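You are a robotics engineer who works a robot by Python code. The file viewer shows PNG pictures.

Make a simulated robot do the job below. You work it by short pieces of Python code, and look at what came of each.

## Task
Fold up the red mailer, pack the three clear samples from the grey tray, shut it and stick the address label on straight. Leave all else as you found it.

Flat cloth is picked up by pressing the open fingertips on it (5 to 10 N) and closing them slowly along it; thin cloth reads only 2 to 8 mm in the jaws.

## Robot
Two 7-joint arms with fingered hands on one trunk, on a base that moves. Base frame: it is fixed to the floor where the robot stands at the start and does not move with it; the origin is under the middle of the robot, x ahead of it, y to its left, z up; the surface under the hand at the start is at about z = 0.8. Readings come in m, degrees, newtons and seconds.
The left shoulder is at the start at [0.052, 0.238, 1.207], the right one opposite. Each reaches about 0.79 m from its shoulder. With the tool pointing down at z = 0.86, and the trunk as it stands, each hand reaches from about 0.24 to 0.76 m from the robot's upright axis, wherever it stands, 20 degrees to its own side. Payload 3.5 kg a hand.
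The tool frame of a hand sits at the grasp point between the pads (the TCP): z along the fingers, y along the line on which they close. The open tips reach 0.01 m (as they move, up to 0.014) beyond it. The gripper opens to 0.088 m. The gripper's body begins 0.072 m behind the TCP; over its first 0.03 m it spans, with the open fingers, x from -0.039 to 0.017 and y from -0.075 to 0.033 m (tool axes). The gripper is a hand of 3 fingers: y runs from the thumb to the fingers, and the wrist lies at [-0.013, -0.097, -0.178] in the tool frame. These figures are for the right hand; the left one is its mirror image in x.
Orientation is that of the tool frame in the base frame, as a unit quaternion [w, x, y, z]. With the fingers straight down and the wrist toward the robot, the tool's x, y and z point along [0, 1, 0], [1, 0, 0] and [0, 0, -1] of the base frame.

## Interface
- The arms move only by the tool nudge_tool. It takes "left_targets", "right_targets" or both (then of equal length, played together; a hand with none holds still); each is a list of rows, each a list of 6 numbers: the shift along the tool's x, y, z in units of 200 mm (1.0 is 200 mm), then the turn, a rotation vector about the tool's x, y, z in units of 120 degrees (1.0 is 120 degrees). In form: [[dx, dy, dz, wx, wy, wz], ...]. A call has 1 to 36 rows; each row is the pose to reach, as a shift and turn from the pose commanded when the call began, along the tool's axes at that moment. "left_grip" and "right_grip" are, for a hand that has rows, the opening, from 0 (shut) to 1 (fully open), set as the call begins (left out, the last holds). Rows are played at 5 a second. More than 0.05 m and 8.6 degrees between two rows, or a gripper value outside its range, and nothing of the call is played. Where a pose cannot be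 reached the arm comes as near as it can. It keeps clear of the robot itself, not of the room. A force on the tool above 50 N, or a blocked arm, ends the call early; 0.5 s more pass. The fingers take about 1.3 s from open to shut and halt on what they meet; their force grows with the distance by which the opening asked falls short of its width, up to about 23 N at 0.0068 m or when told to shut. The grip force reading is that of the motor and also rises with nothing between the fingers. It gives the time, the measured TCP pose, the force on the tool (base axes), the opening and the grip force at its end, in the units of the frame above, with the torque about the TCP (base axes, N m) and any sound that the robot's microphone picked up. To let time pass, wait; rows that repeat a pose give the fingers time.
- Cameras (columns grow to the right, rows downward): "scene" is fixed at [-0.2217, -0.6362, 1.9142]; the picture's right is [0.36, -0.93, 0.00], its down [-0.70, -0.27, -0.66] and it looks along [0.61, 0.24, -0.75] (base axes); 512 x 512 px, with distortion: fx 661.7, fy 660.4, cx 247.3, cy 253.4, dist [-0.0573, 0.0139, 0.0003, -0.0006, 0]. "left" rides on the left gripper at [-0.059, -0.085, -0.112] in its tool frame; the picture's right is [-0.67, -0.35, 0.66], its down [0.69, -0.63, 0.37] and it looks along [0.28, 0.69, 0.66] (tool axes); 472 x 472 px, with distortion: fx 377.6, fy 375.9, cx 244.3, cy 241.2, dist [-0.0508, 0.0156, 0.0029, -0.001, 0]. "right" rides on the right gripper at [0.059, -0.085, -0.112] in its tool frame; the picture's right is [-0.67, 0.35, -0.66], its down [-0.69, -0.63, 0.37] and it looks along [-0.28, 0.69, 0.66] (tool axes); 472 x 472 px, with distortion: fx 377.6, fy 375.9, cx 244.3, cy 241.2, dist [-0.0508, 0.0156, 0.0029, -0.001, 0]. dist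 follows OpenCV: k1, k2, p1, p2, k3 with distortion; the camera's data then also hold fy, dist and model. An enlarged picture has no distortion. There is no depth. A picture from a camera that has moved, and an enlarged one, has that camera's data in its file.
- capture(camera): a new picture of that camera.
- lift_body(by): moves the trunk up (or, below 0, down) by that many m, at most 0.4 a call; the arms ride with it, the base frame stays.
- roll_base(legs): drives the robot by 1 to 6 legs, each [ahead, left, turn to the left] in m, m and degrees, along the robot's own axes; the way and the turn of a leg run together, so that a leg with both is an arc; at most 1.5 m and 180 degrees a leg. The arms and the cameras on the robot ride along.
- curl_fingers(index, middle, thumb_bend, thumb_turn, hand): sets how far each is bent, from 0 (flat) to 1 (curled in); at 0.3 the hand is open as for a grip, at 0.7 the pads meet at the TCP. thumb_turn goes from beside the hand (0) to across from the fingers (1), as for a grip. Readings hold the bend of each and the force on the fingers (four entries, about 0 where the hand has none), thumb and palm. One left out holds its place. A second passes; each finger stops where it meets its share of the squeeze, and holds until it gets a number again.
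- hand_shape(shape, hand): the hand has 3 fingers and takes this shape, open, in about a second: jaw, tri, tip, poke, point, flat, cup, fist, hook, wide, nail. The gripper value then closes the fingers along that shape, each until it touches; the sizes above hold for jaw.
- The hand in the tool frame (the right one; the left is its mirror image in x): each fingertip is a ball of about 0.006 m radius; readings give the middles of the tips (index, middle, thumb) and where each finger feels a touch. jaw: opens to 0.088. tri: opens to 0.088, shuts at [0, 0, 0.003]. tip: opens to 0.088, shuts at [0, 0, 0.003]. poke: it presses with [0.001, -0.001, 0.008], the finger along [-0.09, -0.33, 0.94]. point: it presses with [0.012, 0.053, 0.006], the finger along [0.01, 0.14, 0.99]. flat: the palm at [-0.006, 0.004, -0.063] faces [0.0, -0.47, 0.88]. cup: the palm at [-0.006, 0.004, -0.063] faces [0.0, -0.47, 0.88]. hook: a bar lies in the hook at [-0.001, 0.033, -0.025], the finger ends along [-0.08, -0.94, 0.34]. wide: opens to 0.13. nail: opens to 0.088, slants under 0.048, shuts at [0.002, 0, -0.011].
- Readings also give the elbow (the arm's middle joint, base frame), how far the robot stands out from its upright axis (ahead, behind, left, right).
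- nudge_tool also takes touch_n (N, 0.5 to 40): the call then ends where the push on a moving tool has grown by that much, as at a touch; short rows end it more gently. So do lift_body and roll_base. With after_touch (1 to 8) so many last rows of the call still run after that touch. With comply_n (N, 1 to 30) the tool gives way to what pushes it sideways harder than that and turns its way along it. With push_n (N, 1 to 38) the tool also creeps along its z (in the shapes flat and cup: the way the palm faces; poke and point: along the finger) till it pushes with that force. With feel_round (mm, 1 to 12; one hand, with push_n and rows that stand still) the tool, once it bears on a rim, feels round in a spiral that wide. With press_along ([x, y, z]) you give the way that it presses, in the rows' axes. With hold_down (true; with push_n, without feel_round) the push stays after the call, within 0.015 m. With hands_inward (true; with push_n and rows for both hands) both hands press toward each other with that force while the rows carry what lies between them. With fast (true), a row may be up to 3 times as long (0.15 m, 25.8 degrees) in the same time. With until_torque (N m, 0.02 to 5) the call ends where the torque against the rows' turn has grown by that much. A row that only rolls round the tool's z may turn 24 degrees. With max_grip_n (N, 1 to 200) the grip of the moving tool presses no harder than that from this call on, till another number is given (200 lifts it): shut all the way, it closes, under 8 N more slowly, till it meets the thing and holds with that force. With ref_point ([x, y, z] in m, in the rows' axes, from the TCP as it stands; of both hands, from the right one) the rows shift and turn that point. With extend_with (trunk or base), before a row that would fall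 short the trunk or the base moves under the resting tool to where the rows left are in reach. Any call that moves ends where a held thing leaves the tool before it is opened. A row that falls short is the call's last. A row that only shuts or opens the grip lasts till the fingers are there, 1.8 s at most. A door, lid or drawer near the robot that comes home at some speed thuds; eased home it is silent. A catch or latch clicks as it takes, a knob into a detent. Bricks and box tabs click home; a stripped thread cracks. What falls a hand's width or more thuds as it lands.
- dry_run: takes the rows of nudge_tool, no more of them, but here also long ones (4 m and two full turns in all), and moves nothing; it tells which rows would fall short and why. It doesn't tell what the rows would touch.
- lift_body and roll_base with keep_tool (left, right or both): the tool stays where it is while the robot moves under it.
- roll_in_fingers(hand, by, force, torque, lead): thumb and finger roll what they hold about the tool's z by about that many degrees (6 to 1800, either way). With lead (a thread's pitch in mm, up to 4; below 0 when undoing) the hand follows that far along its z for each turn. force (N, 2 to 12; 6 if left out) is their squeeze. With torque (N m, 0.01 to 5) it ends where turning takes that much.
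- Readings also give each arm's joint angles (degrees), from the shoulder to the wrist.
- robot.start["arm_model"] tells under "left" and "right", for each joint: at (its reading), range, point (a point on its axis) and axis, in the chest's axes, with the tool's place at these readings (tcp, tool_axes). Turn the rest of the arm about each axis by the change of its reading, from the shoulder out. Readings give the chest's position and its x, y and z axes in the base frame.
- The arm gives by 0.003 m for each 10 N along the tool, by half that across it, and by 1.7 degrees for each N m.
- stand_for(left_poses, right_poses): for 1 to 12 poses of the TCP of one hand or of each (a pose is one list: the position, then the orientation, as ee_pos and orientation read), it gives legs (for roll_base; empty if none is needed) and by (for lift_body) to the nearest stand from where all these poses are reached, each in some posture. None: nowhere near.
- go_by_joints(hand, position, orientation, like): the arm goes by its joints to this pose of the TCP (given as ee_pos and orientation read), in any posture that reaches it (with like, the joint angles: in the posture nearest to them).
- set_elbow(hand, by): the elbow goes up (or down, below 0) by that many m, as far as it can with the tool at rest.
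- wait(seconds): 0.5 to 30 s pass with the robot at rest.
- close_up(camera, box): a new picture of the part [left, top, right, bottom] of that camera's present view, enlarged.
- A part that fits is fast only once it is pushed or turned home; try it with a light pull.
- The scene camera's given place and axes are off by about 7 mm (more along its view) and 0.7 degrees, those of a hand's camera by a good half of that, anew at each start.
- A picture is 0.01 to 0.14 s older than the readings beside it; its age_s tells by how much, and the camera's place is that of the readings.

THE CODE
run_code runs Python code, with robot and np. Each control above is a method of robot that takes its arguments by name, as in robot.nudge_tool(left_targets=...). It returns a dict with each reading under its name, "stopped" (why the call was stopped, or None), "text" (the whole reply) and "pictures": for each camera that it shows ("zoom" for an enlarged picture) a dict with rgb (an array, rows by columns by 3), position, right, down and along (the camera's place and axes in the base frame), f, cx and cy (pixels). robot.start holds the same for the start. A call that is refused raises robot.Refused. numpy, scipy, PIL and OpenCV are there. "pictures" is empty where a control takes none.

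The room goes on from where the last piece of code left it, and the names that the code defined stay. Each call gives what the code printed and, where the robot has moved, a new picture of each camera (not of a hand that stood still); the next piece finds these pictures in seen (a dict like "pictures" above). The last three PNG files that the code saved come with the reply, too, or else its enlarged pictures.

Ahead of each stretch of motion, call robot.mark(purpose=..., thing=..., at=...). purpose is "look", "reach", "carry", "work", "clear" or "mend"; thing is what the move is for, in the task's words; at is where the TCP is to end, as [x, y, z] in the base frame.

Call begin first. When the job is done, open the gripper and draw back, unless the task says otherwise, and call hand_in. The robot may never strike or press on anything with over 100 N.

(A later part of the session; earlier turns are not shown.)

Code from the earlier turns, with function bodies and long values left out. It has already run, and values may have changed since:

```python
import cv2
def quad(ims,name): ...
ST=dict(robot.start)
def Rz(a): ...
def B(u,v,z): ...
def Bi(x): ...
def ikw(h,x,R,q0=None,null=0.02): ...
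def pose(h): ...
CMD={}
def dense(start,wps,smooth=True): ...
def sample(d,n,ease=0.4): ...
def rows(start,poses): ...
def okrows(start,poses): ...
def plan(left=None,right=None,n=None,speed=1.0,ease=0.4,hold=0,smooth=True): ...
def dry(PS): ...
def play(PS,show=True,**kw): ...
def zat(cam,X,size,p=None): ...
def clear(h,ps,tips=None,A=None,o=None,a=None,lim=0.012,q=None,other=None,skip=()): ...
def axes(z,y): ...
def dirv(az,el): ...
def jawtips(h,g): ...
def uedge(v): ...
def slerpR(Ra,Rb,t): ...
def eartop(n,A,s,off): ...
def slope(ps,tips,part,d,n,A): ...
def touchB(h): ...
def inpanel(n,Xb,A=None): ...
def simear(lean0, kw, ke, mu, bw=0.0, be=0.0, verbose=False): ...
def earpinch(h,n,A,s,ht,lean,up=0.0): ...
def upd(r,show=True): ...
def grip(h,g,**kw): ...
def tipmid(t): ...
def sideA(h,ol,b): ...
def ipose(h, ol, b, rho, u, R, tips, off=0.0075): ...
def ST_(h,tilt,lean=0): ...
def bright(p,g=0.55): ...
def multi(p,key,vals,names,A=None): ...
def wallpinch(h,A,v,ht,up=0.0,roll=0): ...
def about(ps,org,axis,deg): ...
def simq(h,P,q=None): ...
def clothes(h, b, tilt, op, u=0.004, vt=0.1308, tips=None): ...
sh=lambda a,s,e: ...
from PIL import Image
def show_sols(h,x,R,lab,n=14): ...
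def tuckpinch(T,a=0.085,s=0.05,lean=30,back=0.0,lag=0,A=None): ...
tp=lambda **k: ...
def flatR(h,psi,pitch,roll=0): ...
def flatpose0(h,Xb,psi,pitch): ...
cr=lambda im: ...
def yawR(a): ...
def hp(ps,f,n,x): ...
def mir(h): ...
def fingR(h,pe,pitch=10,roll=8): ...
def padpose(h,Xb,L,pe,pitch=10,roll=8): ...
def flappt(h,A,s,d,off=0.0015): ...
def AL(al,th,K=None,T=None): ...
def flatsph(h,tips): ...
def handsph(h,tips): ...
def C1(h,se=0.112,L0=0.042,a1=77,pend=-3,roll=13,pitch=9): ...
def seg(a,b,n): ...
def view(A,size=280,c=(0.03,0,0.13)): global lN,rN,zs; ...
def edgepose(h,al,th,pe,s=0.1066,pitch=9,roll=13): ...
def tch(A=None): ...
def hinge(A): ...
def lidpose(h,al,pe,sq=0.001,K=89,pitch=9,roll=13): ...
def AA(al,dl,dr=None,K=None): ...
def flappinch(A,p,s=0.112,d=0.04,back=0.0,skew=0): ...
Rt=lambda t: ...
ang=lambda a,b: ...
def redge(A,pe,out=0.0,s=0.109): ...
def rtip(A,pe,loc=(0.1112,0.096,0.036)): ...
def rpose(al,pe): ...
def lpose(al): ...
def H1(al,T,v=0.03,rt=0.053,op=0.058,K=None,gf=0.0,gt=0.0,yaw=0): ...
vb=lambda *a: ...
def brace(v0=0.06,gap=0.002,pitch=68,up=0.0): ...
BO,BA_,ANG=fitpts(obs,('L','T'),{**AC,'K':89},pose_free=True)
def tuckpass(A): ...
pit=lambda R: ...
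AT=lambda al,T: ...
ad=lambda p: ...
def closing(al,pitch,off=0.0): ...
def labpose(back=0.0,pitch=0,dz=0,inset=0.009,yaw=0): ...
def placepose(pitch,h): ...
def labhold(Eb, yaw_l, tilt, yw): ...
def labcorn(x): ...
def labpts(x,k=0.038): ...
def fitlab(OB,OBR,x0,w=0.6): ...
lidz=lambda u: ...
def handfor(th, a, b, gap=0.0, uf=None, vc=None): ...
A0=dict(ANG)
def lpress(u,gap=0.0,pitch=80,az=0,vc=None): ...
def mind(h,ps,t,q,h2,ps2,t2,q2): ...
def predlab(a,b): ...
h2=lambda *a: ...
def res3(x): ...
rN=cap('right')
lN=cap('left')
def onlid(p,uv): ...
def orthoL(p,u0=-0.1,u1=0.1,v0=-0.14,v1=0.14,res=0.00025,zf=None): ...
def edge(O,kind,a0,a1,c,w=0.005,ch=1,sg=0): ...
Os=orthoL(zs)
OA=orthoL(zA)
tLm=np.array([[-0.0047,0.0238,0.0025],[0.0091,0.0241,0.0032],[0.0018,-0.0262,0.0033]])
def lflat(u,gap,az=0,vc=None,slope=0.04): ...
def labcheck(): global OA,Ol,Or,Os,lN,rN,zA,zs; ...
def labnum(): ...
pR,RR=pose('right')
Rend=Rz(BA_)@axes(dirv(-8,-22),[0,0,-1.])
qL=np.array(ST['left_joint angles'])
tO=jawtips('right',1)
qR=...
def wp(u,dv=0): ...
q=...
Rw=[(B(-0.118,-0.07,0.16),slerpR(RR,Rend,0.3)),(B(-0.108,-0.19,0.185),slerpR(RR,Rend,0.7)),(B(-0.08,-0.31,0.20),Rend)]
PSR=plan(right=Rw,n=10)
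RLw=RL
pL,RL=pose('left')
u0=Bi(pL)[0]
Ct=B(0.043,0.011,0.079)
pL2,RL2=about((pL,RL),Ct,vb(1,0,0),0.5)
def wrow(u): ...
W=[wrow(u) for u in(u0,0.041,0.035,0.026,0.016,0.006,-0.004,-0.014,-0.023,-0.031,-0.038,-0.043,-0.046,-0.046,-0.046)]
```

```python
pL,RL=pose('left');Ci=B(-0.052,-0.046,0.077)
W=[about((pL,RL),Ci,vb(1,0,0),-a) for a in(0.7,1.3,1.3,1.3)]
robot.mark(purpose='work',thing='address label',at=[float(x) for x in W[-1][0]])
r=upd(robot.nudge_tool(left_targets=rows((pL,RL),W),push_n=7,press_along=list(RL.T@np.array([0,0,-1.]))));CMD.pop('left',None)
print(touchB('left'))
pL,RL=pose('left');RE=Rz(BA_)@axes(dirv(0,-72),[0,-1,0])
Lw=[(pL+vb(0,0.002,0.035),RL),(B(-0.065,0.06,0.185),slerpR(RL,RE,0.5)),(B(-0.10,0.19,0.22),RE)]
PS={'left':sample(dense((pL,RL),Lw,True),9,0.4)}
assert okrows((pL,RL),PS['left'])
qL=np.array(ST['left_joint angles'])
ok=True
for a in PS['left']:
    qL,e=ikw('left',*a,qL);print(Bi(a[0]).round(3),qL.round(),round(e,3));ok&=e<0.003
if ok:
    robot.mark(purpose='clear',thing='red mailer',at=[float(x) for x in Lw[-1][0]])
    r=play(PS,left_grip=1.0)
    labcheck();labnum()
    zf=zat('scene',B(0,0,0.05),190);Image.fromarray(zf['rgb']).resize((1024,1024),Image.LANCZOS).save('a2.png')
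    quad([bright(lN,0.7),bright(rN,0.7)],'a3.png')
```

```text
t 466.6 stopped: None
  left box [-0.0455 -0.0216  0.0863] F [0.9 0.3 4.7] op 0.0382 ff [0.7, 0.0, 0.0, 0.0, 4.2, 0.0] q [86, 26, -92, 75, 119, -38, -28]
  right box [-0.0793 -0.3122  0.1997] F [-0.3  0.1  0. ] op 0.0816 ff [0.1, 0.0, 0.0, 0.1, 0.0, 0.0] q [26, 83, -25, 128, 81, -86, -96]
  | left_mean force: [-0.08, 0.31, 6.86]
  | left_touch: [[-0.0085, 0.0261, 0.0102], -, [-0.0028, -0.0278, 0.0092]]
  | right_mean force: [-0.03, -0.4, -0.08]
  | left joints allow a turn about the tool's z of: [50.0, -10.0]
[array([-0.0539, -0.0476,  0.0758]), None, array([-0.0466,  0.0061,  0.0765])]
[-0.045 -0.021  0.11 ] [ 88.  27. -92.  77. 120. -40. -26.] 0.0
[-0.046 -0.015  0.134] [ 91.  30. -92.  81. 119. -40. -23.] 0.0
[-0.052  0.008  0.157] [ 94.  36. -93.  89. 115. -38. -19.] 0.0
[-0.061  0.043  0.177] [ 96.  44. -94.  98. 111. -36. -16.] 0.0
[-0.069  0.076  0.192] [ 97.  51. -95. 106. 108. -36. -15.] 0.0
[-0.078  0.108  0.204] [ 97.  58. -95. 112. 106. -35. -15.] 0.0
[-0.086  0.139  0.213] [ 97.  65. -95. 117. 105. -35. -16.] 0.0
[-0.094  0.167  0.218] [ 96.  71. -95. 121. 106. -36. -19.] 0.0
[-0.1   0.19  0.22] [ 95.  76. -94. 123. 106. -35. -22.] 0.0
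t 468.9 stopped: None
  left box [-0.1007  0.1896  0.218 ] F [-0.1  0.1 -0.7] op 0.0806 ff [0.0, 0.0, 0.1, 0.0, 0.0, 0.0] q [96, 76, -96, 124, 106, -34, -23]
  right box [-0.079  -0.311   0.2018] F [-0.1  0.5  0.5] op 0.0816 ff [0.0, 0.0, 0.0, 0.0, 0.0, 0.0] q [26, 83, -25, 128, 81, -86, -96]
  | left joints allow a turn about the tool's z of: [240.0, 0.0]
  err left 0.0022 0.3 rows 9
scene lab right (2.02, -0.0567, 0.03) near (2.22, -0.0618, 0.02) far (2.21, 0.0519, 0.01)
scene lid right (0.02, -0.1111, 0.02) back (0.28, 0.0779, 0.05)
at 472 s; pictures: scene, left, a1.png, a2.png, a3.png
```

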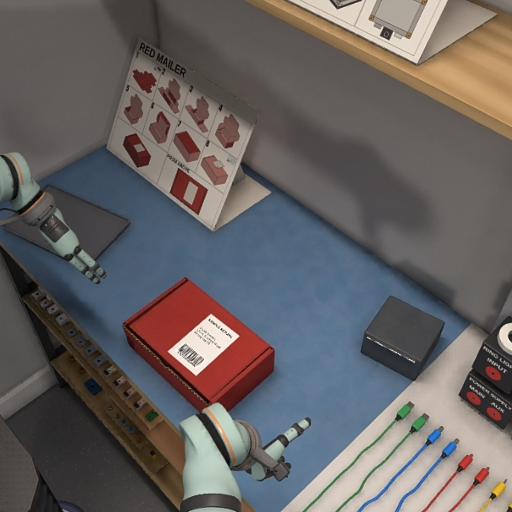

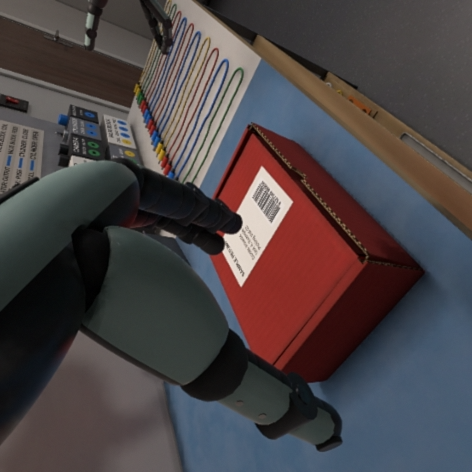

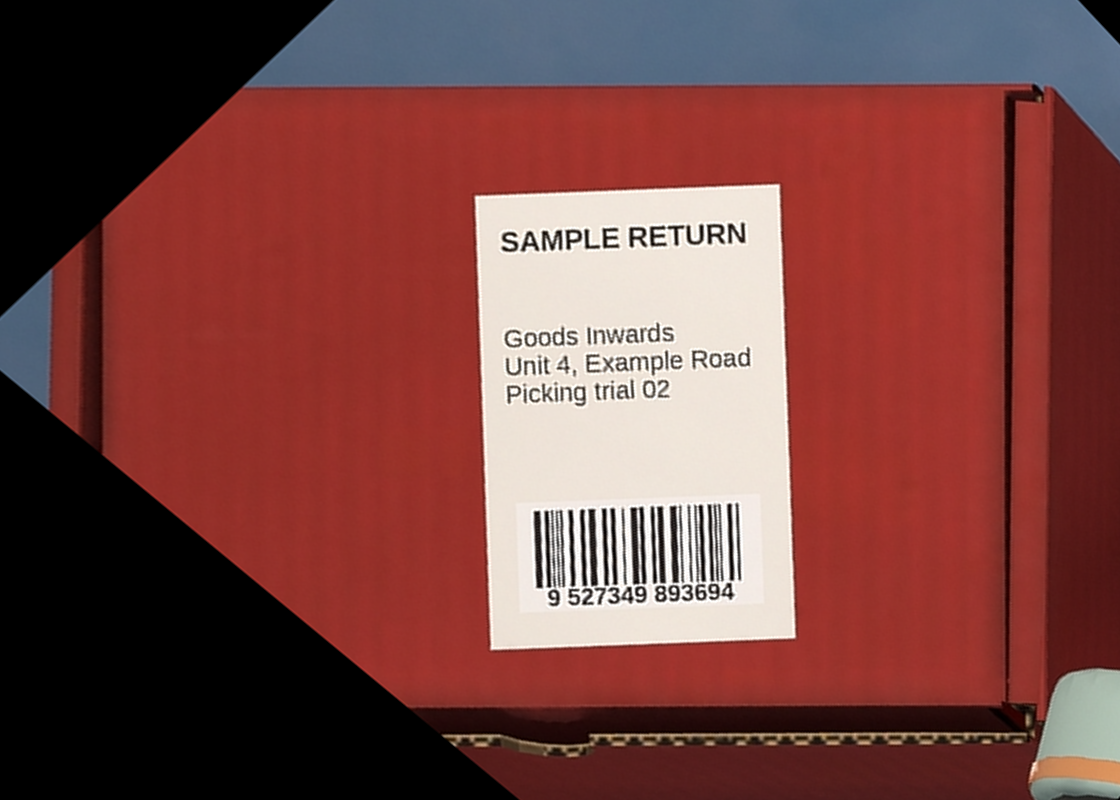

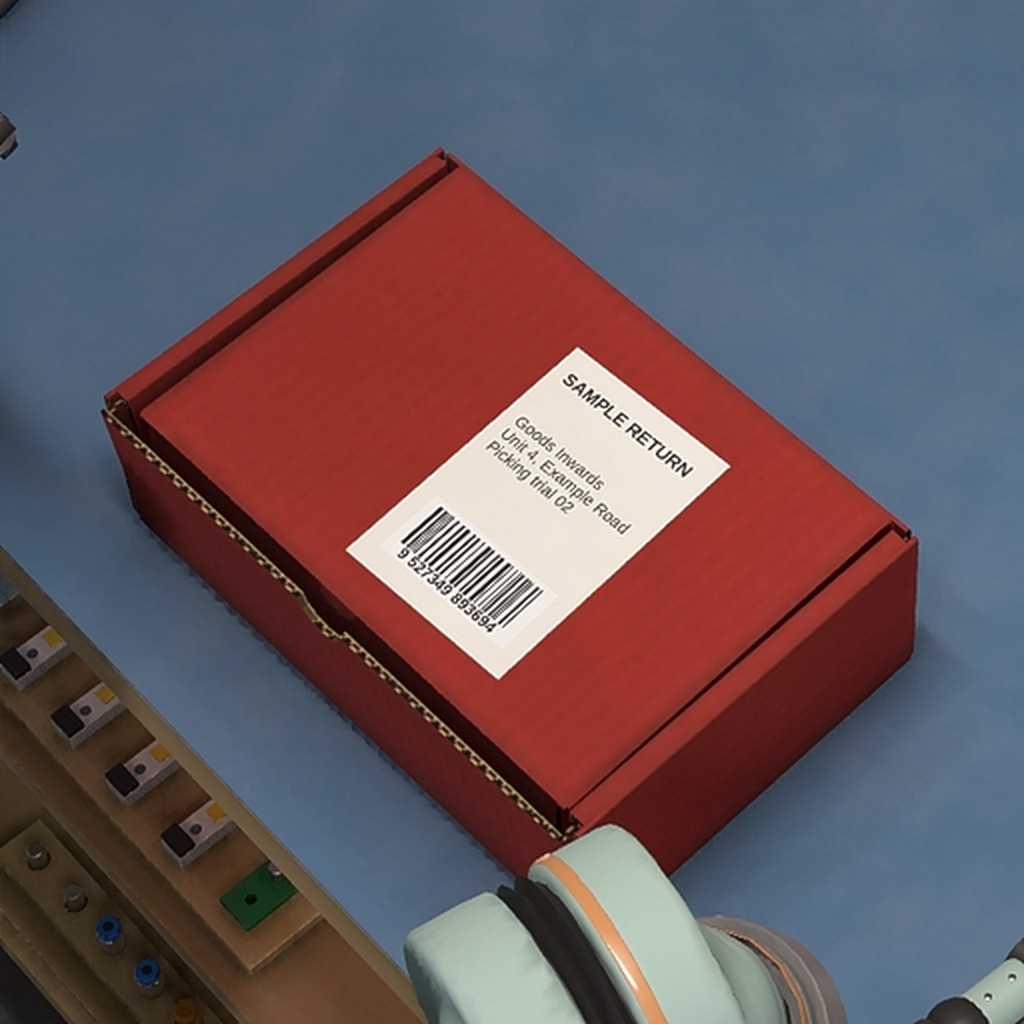

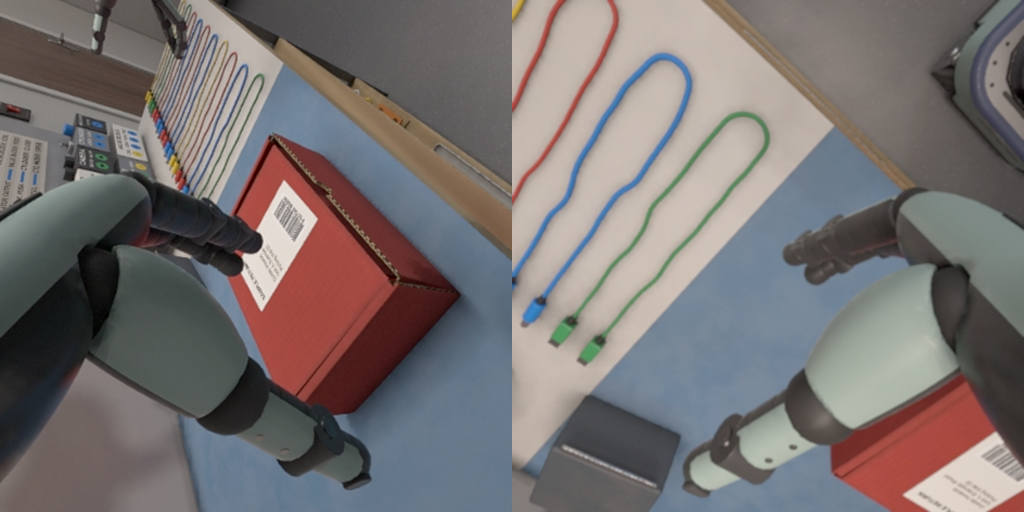

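```python
s0=np.asarray(robot.start['pictures']['scene']['rgb']);s1=np.asarray(robot.capture(camera='scene')['pictures']['scene']['rgb'])
Image.fromarray(np.hstack([s0,s1])).resize((1536,768),Image.LANCZOS).save('a1.png')
d=np.abs(cv2.GaussianBlur(s0,(0,0),0.8).astype(int)-cv2.GaussianBlur(s1,(0,0),0.8).astype(int)).max(2)
Image.fromarray(np.clip(d*4,0,255).astype(np.uint8)).resize((1024,1024)).save('a2.png')
zl=zat('left',B(-0.06,0.08,0.05),230);Image.fromarray(bright(zl,0.7)['rgb'] if isinstance(bright(zl,0.7),dict) else bright(zl,0.7)).save('a3.png')
```

```text
at 475 s; pictures: a1.png, a2.png, a3.png
```

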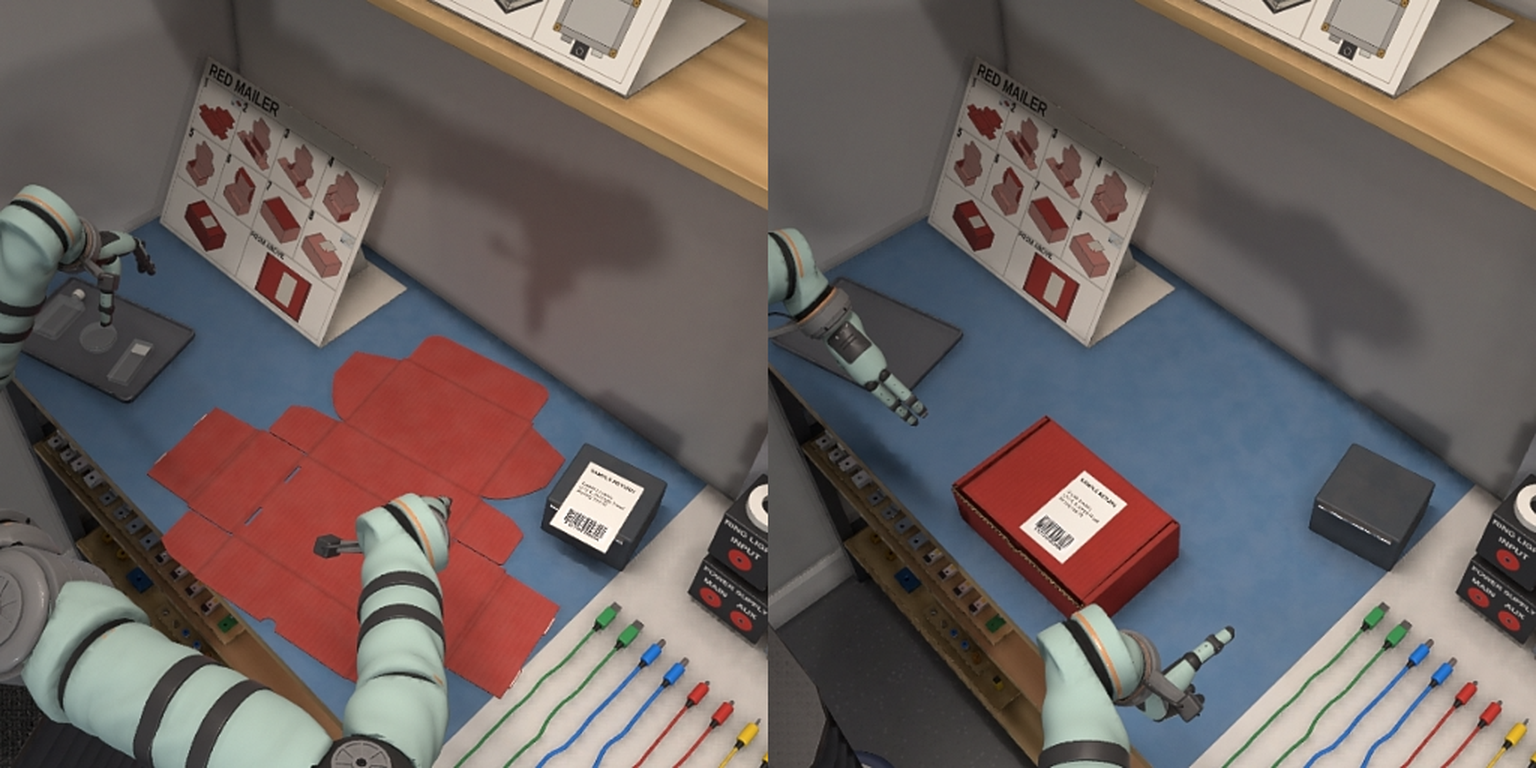

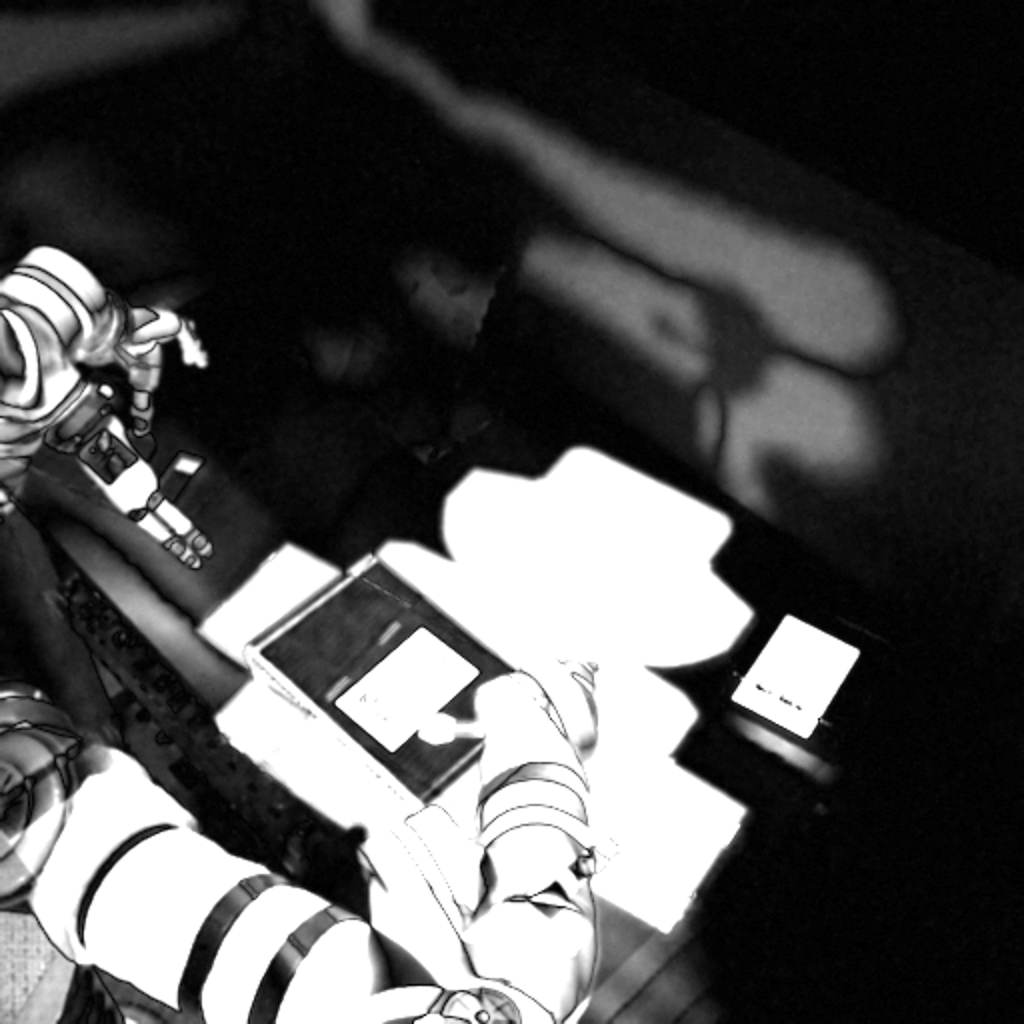

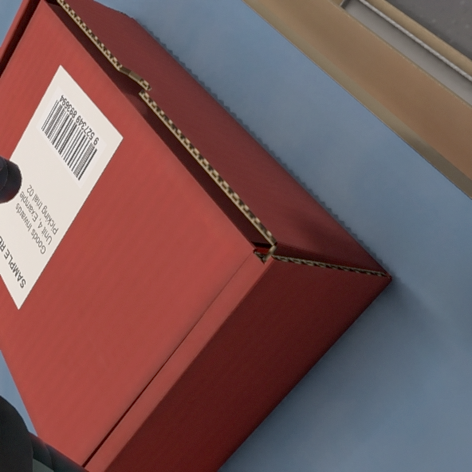

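Request:
hand_in()

```text
Handed in.
```

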